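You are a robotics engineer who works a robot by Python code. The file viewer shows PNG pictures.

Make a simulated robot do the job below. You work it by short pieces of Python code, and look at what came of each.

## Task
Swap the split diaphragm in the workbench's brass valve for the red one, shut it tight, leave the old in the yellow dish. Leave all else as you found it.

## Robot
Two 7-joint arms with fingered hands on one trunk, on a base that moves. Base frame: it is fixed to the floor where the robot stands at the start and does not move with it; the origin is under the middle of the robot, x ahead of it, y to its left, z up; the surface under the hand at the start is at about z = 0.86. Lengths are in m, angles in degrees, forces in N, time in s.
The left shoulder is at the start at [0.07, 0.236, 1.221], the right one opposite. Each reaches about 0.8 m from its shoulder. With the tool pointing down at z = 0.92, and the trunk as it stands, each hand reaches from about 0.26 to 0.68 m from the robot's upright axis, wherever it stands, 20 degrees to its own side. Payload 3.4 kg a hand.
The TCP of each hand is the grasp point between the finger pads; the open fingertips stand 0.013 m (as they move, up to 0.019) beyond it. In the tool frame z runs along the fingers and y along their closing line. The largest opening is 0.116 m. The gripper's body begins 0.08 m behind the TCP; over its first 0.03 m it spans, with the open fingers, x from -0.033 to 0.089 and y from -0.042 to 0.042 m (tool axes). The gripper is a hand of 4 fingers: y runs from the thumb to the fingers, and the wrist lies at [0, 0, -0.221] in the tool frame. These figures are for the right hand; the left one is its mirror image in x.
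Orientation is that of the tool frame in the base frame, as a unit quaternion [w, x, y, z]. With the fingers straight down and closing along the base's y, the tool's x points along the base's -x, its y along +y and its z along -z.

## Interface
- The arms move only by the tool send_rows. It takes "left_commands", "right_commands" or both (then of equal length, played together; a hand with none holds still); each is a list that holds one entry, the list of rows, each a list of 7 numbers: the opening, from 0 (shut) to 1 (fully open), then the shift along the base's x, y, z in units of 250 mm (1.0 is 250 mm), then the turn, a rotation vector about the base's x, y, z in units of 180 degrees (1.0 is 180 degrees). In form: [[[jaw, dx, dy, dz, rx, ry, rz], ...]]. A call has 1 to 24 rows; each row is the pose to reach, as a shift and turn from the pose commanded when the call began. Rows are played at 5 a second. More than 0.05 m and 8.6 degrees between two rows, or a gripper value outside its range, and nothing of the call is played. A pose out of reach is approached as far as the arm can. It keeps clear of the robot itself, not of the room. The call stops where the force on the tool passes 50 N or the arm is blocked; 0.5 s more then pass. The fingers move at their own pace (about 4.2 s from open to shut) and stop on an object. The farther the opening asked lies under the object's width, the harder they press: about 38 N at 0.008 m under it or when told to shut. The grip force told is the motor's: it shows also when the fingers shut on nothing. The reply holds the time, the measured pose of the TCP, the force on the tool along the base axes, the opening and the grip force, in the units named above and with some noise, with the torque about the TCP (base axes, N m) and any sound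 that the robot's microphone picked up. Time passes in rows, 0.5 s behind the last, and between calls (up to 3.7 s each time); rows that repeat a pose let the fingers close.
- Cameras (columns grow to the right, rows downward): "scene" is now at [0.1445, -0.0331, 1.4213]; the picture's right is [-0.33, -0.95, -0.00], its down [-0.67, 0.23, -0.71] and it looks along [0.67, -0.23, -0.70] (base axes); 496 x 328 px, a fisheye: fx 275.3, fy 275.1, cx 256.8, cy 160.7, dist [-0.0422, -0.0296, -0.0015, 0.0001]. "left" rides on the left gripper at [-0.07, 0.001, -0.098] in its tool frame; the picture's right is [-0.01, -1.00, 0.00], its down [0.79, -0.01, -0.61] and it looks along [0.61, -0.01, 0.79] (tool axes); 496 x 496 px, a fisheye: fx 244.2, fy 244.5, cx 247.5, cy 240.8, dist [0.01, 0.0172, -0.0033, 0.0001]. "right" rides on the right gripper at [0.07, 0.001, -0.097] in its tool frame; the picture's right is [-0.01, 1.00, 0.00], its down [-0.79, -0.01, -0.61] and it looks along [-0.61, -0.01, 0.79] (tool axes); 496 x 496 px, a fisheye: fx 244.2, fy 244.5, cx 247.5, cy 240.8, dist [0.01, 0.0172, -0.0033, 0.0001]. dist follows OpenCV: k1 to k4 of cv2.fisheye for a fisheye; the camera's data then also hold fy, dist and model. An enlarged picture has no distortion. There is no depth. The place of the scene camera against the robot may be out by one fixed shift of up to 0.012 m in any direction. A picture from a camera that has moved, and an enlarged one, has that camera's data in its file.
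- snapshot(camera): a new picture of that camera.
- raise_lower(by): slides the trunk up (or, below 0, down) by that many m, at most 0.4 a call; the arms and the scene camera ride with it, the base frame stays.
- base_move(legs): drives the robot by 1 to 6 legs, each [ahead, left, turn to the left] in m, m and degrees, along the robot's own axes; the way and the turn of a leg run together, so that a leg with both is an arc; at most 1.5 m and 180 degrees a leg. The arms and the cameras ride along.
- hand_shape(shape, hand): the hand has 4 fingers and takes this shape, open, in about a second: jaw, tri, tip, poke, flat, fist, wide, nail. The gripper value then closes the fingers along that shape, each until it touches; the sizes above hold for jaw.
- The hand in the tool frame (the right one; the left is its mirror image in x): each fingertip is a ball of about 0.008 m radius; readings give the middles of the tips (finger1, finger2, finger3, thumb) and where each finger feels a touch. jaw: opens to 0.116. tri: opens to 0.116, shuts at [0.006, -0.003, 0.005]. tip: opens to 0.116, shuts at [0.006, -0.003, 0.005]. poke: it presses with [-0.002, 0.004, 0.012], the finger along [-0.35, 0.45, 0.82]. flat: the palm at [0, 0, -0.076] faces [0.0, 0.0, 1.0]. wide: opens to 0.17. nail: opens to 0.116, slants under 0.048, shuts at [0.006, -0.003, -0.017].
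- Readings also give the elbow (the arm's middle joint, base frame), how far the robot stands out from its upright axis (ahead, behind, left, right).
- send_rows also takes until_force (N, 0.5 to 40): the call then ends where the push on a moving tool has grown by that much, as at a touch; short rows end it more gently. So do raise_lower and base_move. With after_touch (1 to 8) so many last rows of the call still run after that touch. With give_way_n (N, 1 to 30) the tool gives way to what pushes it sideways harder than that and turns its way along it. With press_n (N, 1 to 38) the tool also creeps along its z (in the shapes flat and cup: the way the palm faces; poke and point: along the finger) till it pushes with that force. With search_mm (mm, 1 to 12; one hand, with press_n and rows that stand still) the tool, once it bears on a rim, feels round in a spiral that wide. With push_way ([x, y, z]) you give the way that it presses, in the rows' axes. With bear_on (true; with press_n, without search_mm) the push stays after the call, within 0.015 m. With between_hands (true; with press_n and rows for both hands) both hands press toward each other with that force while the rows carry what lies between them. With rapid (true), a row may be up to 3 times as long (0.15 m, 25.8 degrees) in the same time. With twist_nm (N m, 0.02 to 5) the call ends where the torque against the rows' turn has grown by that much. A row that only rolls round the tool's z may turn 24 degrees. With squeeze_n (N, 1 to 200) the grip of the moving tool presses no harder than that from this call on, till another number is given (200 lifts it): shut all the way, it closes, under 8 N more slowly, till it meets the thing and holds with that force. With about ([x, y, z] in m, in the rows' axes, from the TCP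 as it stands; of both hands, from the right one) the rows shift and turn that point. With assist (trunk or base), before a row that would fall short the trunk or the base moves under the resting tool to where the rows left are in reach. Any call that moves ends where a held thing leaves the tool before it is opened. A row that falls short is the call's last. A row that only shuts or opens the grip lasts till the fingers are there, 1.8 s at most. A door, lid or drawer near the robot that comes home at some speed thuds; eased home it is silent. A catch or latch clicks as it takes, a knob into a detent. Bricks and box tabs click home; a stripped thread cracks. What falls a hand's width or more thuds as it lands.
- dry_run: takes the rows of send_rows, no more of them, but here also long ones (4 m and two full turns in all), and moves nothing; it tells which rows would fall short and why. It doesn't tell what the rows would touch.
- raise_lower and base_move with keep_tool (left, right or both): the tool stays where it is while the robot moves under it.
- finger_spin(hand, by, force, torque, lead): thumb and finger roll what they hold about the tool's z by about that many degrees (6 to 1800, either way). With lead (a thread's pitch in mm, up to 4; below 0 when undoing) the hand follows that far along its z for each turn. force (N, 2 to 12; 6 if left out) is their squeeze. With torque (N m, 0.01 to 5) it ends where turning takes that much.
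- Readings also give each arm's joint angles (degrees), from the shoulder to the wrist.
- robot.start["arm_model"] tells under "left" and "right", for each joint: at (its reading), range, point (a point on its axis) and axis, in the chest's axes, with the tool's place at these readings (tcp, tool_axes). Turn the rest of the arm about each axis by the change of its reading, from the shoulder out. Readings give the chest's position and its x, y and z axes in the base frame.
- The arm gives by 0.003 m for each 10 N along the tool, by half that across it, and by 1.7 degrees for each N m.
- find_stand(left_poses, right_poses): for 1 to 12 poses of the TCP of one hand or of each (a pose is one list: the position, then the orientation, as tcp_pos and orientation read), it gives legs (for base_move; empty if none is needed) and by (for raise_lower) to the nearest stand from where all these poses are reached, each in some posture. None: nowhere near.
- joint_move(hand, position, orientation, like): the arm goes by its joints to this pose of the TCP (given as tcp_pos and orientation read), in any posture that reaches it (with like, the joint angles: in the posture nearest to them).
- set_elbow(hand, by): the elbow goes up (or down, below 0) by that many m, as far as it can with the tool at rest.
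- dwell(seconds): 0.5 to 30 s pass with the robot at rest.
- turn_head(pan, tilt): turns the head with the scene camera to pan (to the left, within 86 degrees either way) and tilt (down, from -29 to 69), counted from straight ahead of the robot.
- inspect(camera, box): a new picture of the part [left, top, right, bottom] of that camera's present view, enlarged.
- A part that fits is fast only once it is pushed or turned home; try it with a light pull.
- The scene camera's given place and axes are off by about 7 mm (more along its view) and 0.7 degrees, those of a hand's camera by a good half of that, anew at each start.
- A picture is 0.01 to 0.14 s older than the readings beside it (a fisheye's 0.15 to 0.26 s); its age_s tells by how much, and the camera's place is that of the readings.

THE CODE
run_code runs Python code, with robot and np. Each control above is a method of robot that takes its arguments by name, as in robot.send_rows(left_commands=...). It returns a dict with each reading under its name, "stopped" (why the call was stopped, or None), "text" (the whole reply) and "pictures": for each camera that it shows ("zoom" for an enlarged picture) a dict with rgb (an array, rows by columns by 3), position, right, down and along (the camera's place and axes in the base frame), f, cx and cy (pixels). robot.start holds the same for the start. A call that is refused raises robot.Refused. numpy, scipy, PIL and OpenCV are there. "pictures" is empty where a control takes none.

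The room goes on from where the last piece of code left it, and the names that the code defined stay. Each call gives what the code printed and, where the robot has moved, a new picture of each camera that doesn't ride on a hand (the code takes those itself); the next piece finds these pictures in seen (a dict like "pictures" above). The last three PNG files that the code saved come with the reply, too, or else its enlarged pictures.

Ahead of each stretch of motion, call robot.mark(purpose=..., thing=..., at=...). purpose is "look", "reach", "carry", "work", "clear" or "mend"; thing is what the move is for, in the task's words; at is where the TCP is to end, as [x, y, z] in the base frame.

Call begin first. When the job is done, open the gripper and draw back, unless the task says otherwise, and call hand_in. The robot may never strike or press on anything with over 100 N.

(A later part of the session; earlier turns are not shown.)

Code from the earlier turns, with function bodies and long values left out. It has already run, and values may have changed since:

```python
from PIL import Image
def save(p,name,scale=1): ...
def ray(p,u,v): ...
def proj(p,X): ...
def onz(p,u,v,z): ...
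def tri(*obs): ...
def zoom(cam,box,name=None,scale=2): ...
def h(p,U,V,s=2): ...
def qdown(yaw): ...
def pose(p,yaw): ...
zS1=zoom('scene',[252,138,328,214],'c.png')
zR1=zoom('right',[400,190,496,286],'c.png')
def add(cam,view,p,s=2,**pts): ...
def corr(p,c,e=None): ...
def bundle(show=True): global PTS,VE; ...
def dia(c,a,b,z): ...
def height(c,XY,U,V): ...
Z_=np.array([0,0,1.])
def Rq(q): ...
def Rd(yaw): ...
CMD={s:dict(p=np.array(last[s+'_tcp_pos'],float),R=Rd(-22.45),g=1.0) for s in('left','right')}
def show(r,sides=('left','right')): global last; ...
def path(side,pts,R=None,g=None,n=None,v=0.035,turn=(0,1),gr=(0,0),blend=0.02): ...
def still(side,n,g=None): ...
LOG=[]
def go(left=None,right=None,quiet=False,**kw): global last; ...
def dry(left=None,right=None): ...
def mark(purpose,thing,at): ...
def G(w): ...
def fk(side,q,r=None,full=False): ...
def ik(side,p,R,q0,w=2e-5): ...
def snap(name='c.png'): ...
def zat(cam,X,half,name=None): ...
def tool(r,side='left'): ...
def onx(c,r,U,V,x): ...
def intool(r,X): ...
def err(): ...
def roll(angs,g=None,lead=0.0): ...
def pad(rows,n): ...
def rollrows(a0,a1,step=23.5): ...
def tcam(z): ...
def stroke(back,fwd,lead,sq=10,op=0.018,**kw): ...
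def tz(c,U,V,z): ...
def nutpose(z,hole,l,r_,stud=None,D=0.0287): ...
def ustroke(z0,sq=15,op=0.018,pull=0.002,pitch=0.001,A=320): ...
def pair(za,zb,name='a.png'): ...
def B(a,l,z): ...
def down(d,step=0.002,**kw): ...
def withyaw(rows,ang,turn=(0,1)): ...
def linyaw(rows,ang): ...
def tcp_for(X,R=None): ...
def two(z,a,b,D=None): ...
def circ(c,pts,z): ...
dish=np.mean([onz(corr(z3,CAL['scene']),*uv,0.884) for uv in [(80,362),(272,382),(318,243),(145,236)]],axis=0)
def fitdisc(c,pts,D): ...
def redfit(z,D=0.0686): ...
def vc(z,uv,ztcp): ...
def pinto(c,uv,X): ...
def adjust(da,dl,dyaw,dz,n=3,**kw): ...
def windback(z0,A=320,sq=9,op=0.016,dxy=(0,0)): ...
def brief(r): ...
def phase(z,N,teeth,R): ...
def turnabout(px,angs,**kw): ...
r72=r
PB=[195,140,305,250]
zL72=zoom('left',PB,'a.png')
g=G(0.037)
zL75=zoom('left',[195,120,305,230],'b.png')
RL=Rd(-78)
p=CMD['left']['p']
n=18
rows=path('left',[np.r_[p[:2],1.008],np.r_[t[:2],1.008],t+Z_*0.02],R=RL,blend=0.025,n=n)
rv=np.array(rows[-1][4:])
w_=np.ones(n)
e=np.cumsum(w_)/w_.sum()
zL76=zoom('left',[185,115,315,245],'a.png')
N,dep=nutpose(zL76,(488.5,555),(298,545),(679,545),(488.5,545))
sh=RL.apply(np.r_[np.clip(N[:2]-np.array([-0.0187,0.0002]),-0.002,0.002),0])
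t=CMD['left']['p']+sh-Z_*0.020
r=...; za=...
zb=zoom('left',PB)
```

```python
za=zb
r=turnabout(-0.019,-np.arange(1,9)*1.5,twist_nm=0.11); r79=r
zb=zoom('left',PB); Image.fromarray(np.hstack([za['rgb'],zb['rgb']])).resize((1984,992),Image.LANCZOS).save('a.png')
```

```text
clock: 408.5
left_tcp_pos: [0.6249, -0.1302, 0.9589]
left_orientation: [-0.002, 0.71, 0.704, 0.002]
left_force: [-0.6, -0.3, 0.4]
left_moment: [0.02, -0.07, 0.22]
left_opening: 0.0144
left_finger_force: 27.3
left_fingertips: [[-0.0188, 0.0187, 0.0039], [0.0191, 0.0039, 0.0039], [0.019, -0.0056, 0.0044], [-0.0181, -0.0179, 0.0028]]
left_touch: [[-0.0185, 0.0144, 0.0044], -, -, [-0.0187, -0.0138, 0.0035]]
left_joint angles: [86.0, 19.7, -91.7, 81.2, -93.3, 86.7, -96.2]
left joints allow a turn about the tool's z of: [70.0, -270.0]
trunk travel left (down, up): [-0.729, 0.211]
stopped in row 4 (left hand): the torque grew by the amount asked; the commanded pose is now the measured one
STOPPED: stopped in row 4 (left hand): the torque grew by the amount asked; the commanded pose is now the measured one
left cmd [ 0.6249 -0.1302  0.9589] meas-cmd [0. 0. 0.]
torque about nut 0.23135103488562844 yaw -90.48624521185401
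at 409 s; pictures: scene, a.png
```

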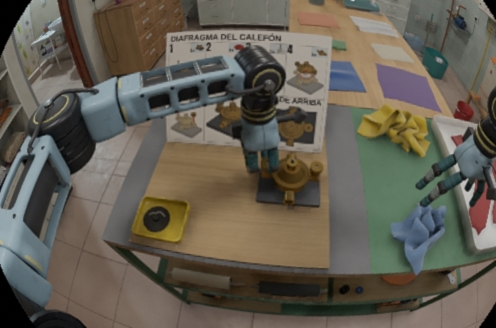

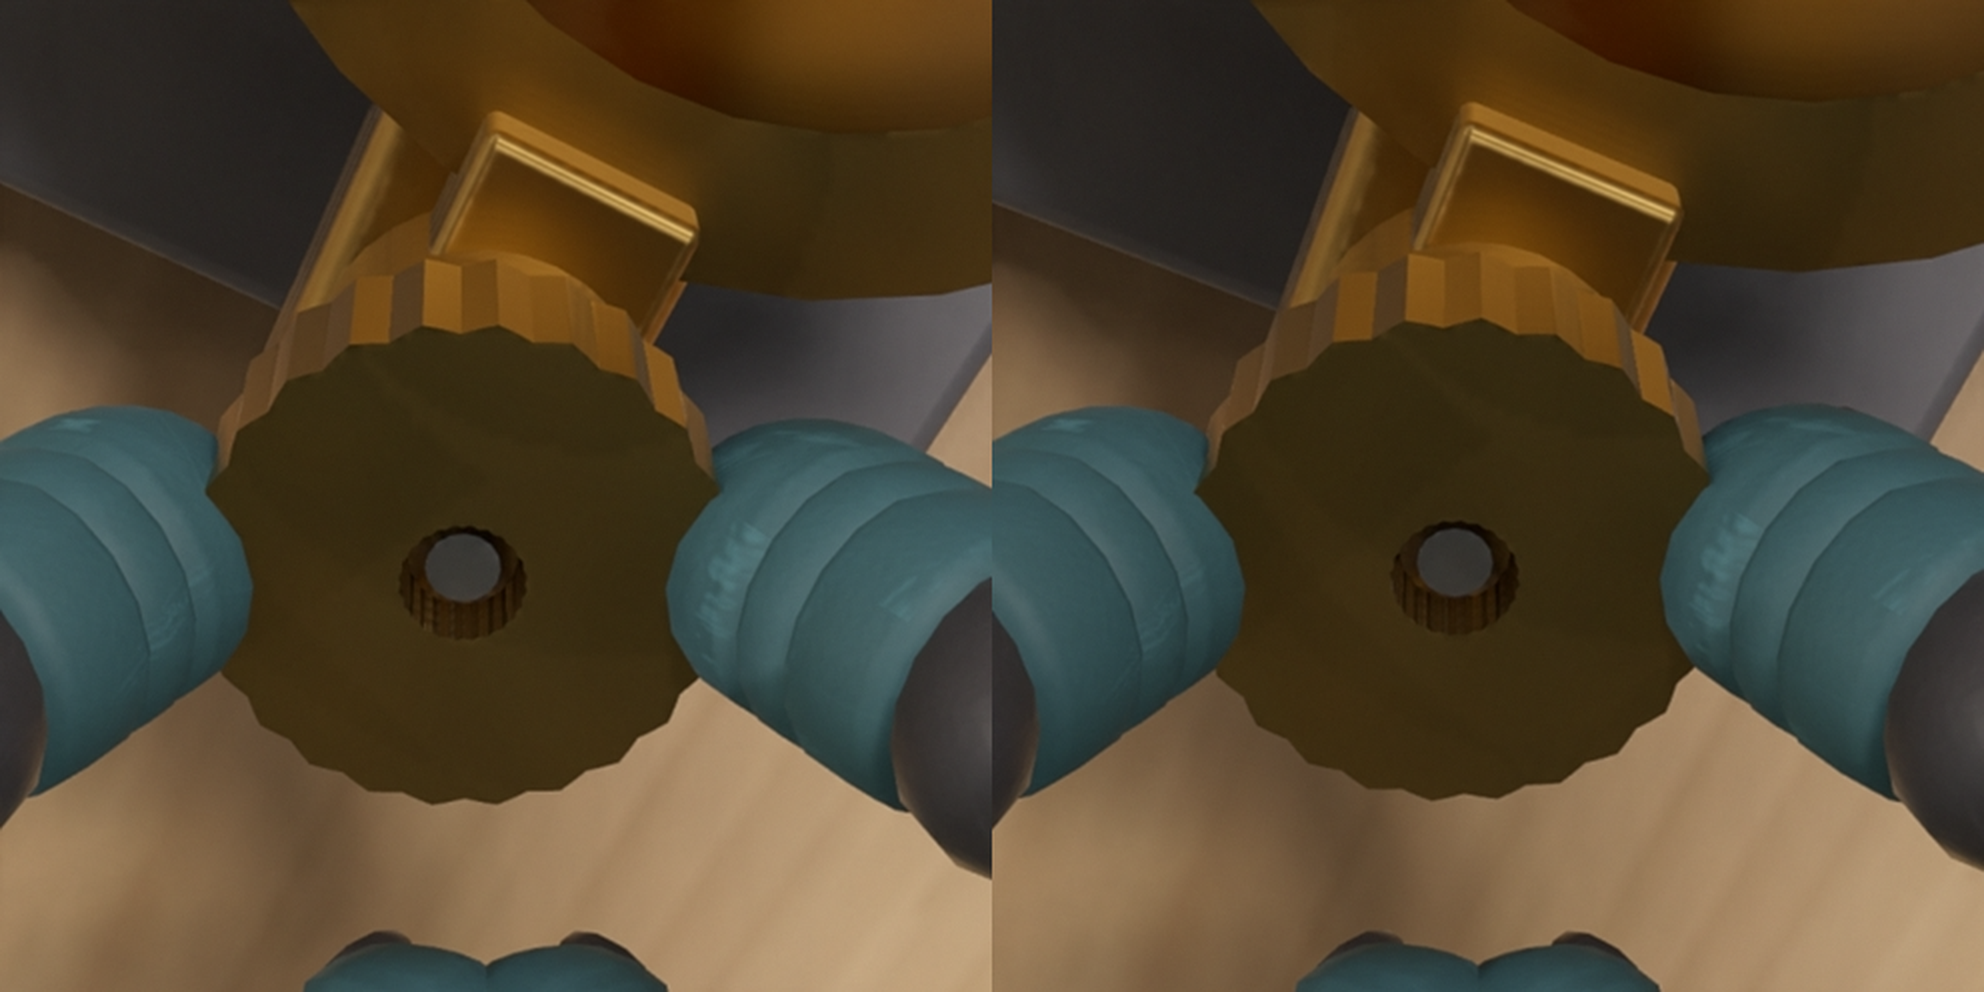

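```python
p=CMD['left']['p']; g=G(0.037); t=B(-0.06,0.17,1.10)
mark('clear','brass valve',t)
CMD['left']['g']=g
rows=still('left',1,g)+path('left',[p+Z_*0.08,t],R=Rd(-40),n=12,blend=0.035,turn=(0.3,1),g=1.0,gr=(0.3,0.3))
rows+= [rows[-1]]*5
r=go(left=rows,squeeze_n=200); r80=r
zE=zoom('scene',[252,138,328,214]); zER=zoom('right',[400,190,496,286])
Image.fromarray(np.vstack([np.hstack([zS1['rgb'],zE['rgb']]),np.hstack([zR1['rgb'],zER['rgb']])])).resize((1736,1736),Image.LANCZOS).save('a.png')
zD=zat('scene',dish,42,'b.png')
print(set(l for x in LOG for l in x['text'].split('\n') if not l.startswith(('left','right_','chest','trunk','robot x','stands','head','clock','stopped in'))))
```

```text
clock: 412.9
left_tcp_pos: [0.6139, -0.0188, 1.1009]
left_orientation: [0.001, 0.342, 0.94, -0.002]
left_force: [-0.5, -0.4, 0.0]
left_mean force: [0.09, 0.05, -0.14]
left_moment: [0.03, 0.03, 0.02]
left_opening: 0.1157
left_finger_force: 0.1
left_fingertips: [[-0.0195, 0.0663, 0.005], [0.0193, 0.0665, 0.0049], [0.018, -0.0657, 0.0047], [-0.0194, -0.0663, 0.0048]]
left_joint angles: [98.2, 42.3, -82.2, 103.3, -81.0, 101.2, -45.3]
left joints allow a turn about the tool's z of: [120.0, -220.0]
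trunk travel left (down, up): [-0.729, 0.211]
STOPPED: None
left cmd [ 0.6142 -0.0183  1.1   ] meas-cmd [-0.0003 -0.0005  0.0009]
set()
at 413 s; pictures: scene, a.png, b.png
```

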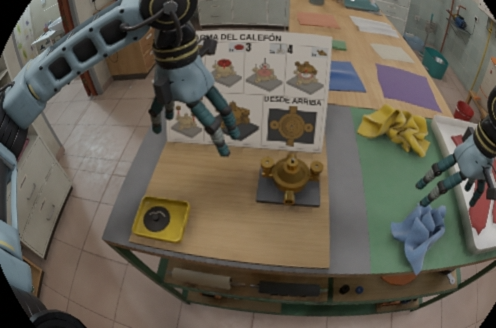

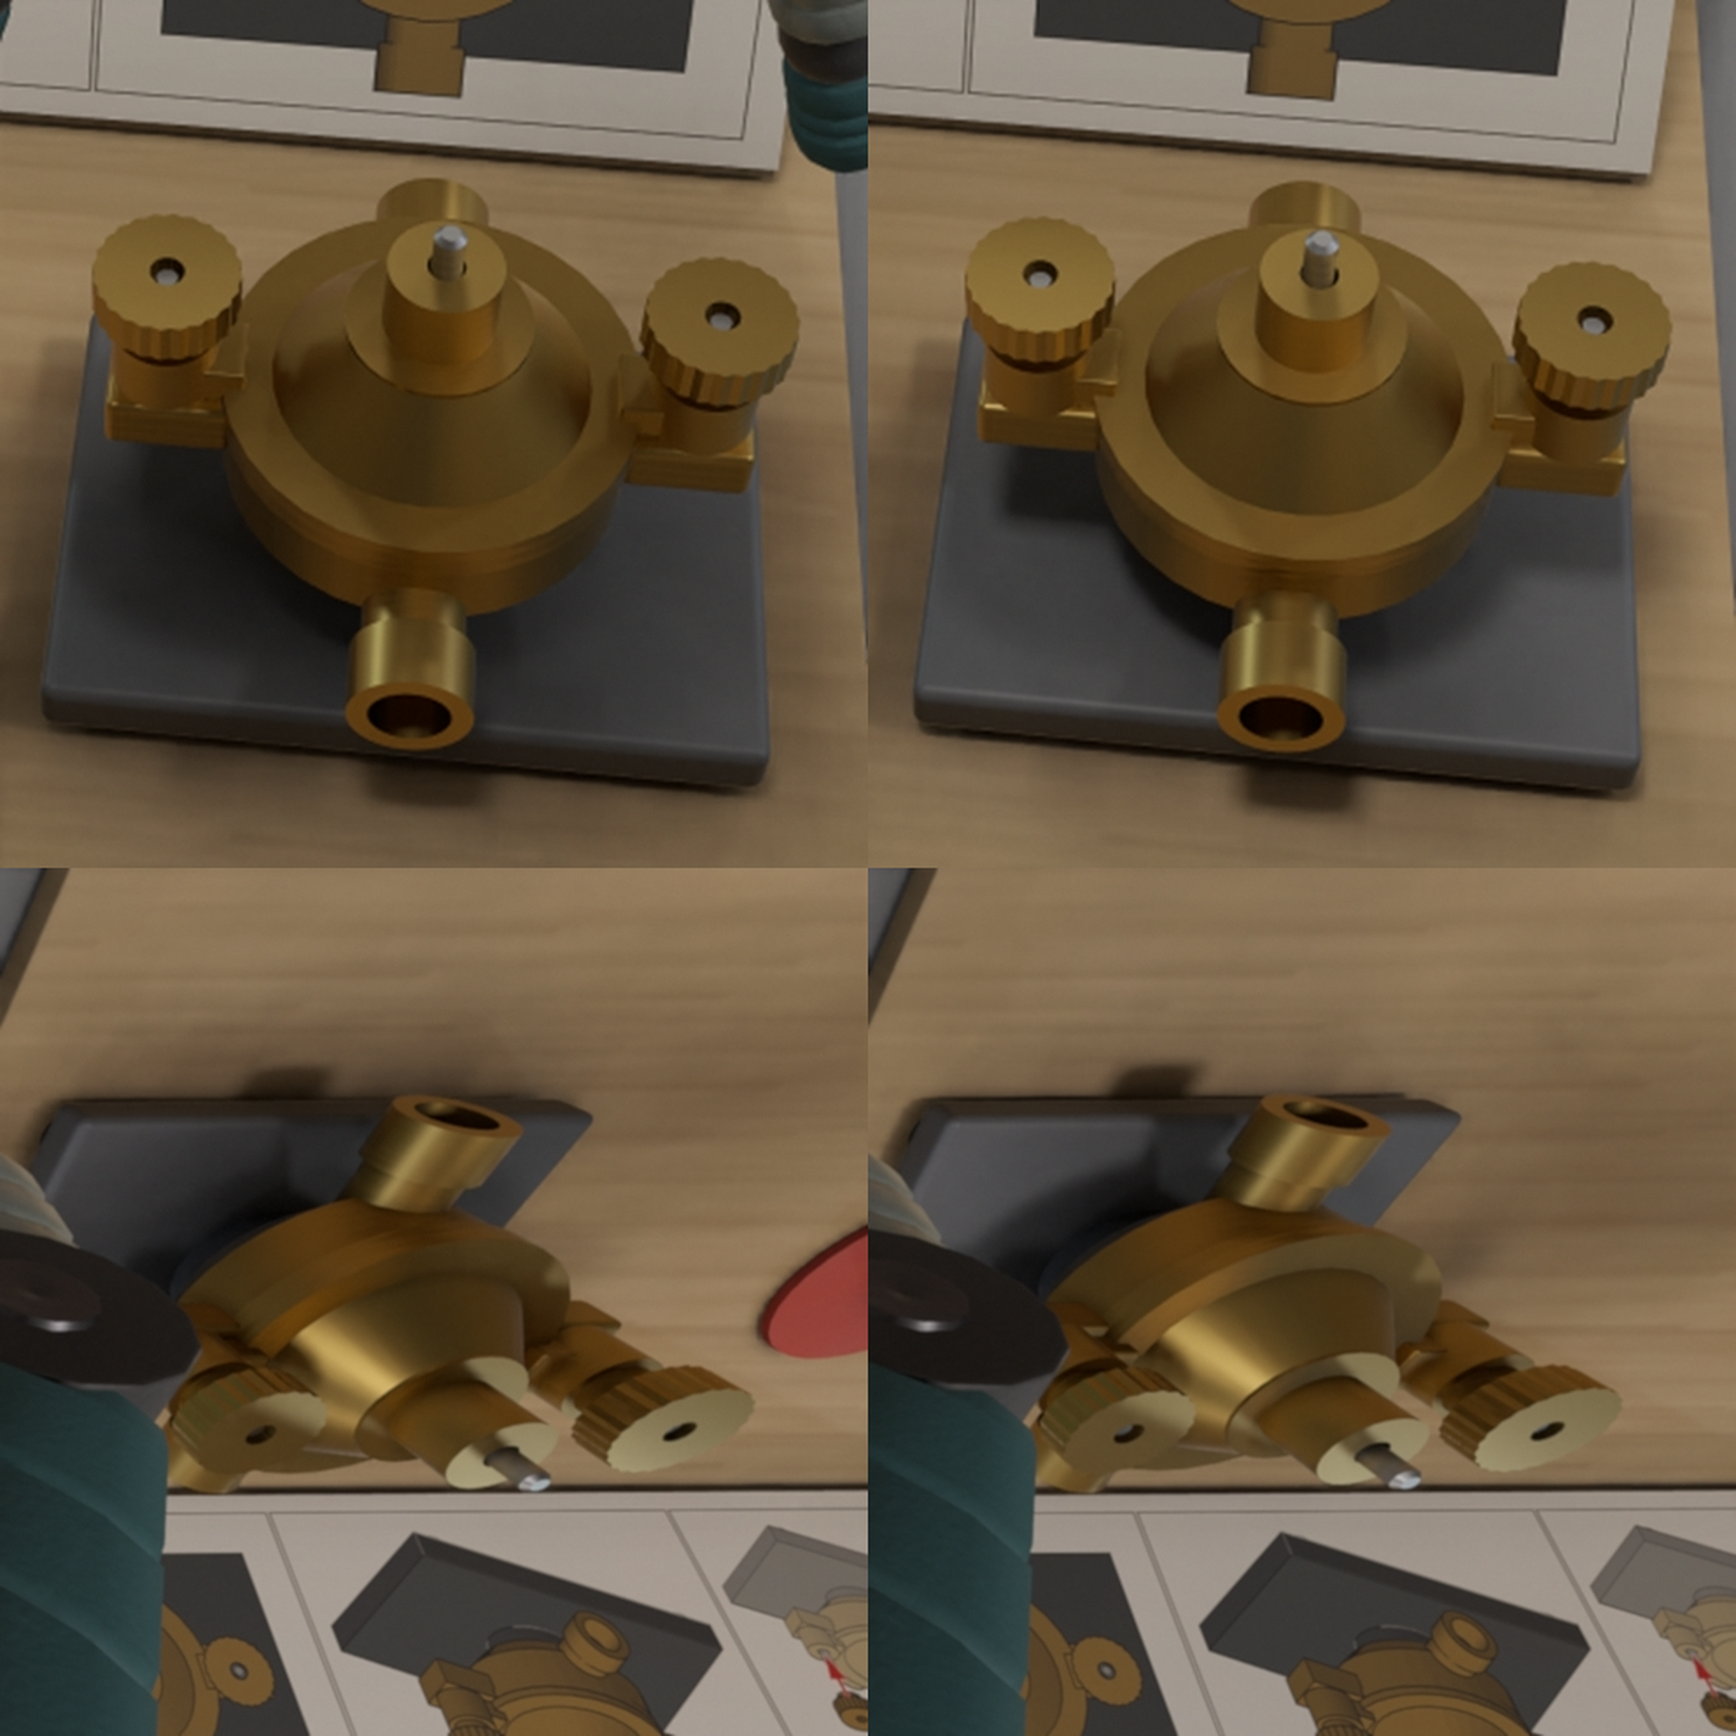

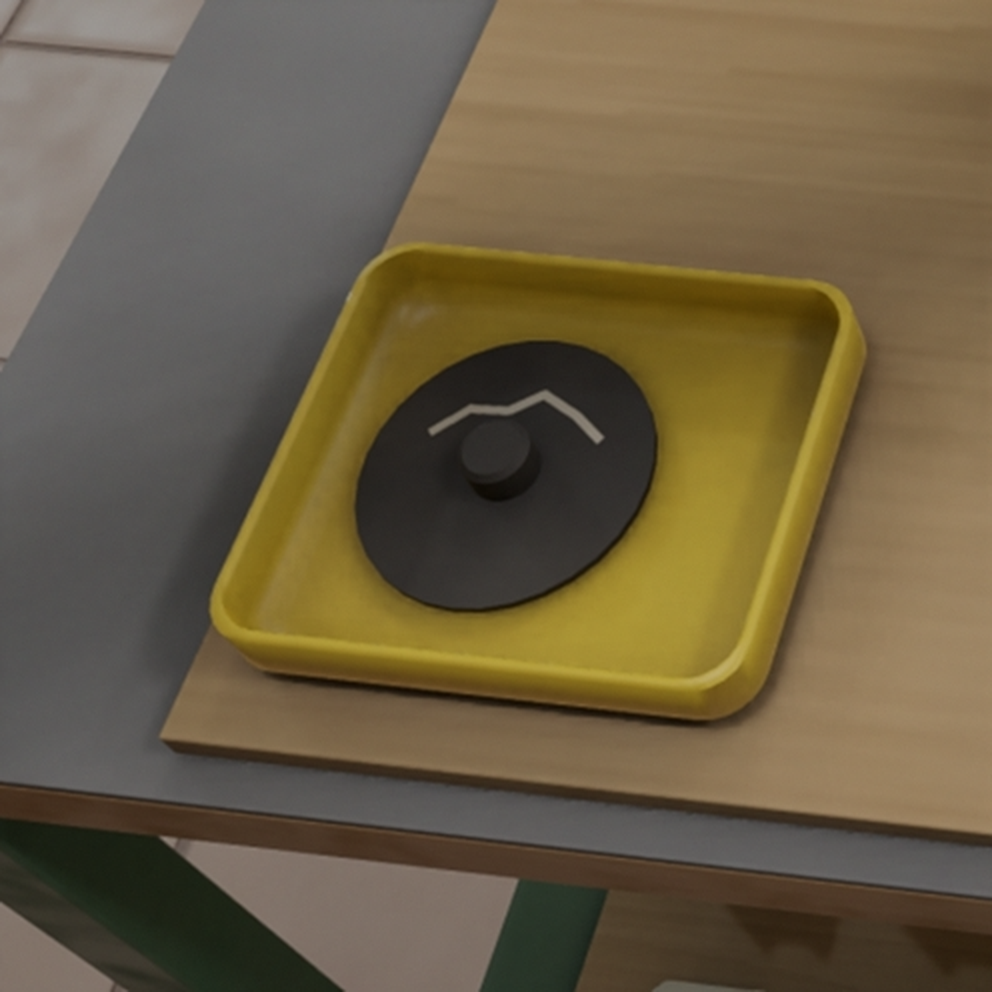

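Request:
hand_in()

```text
Handed in.
```

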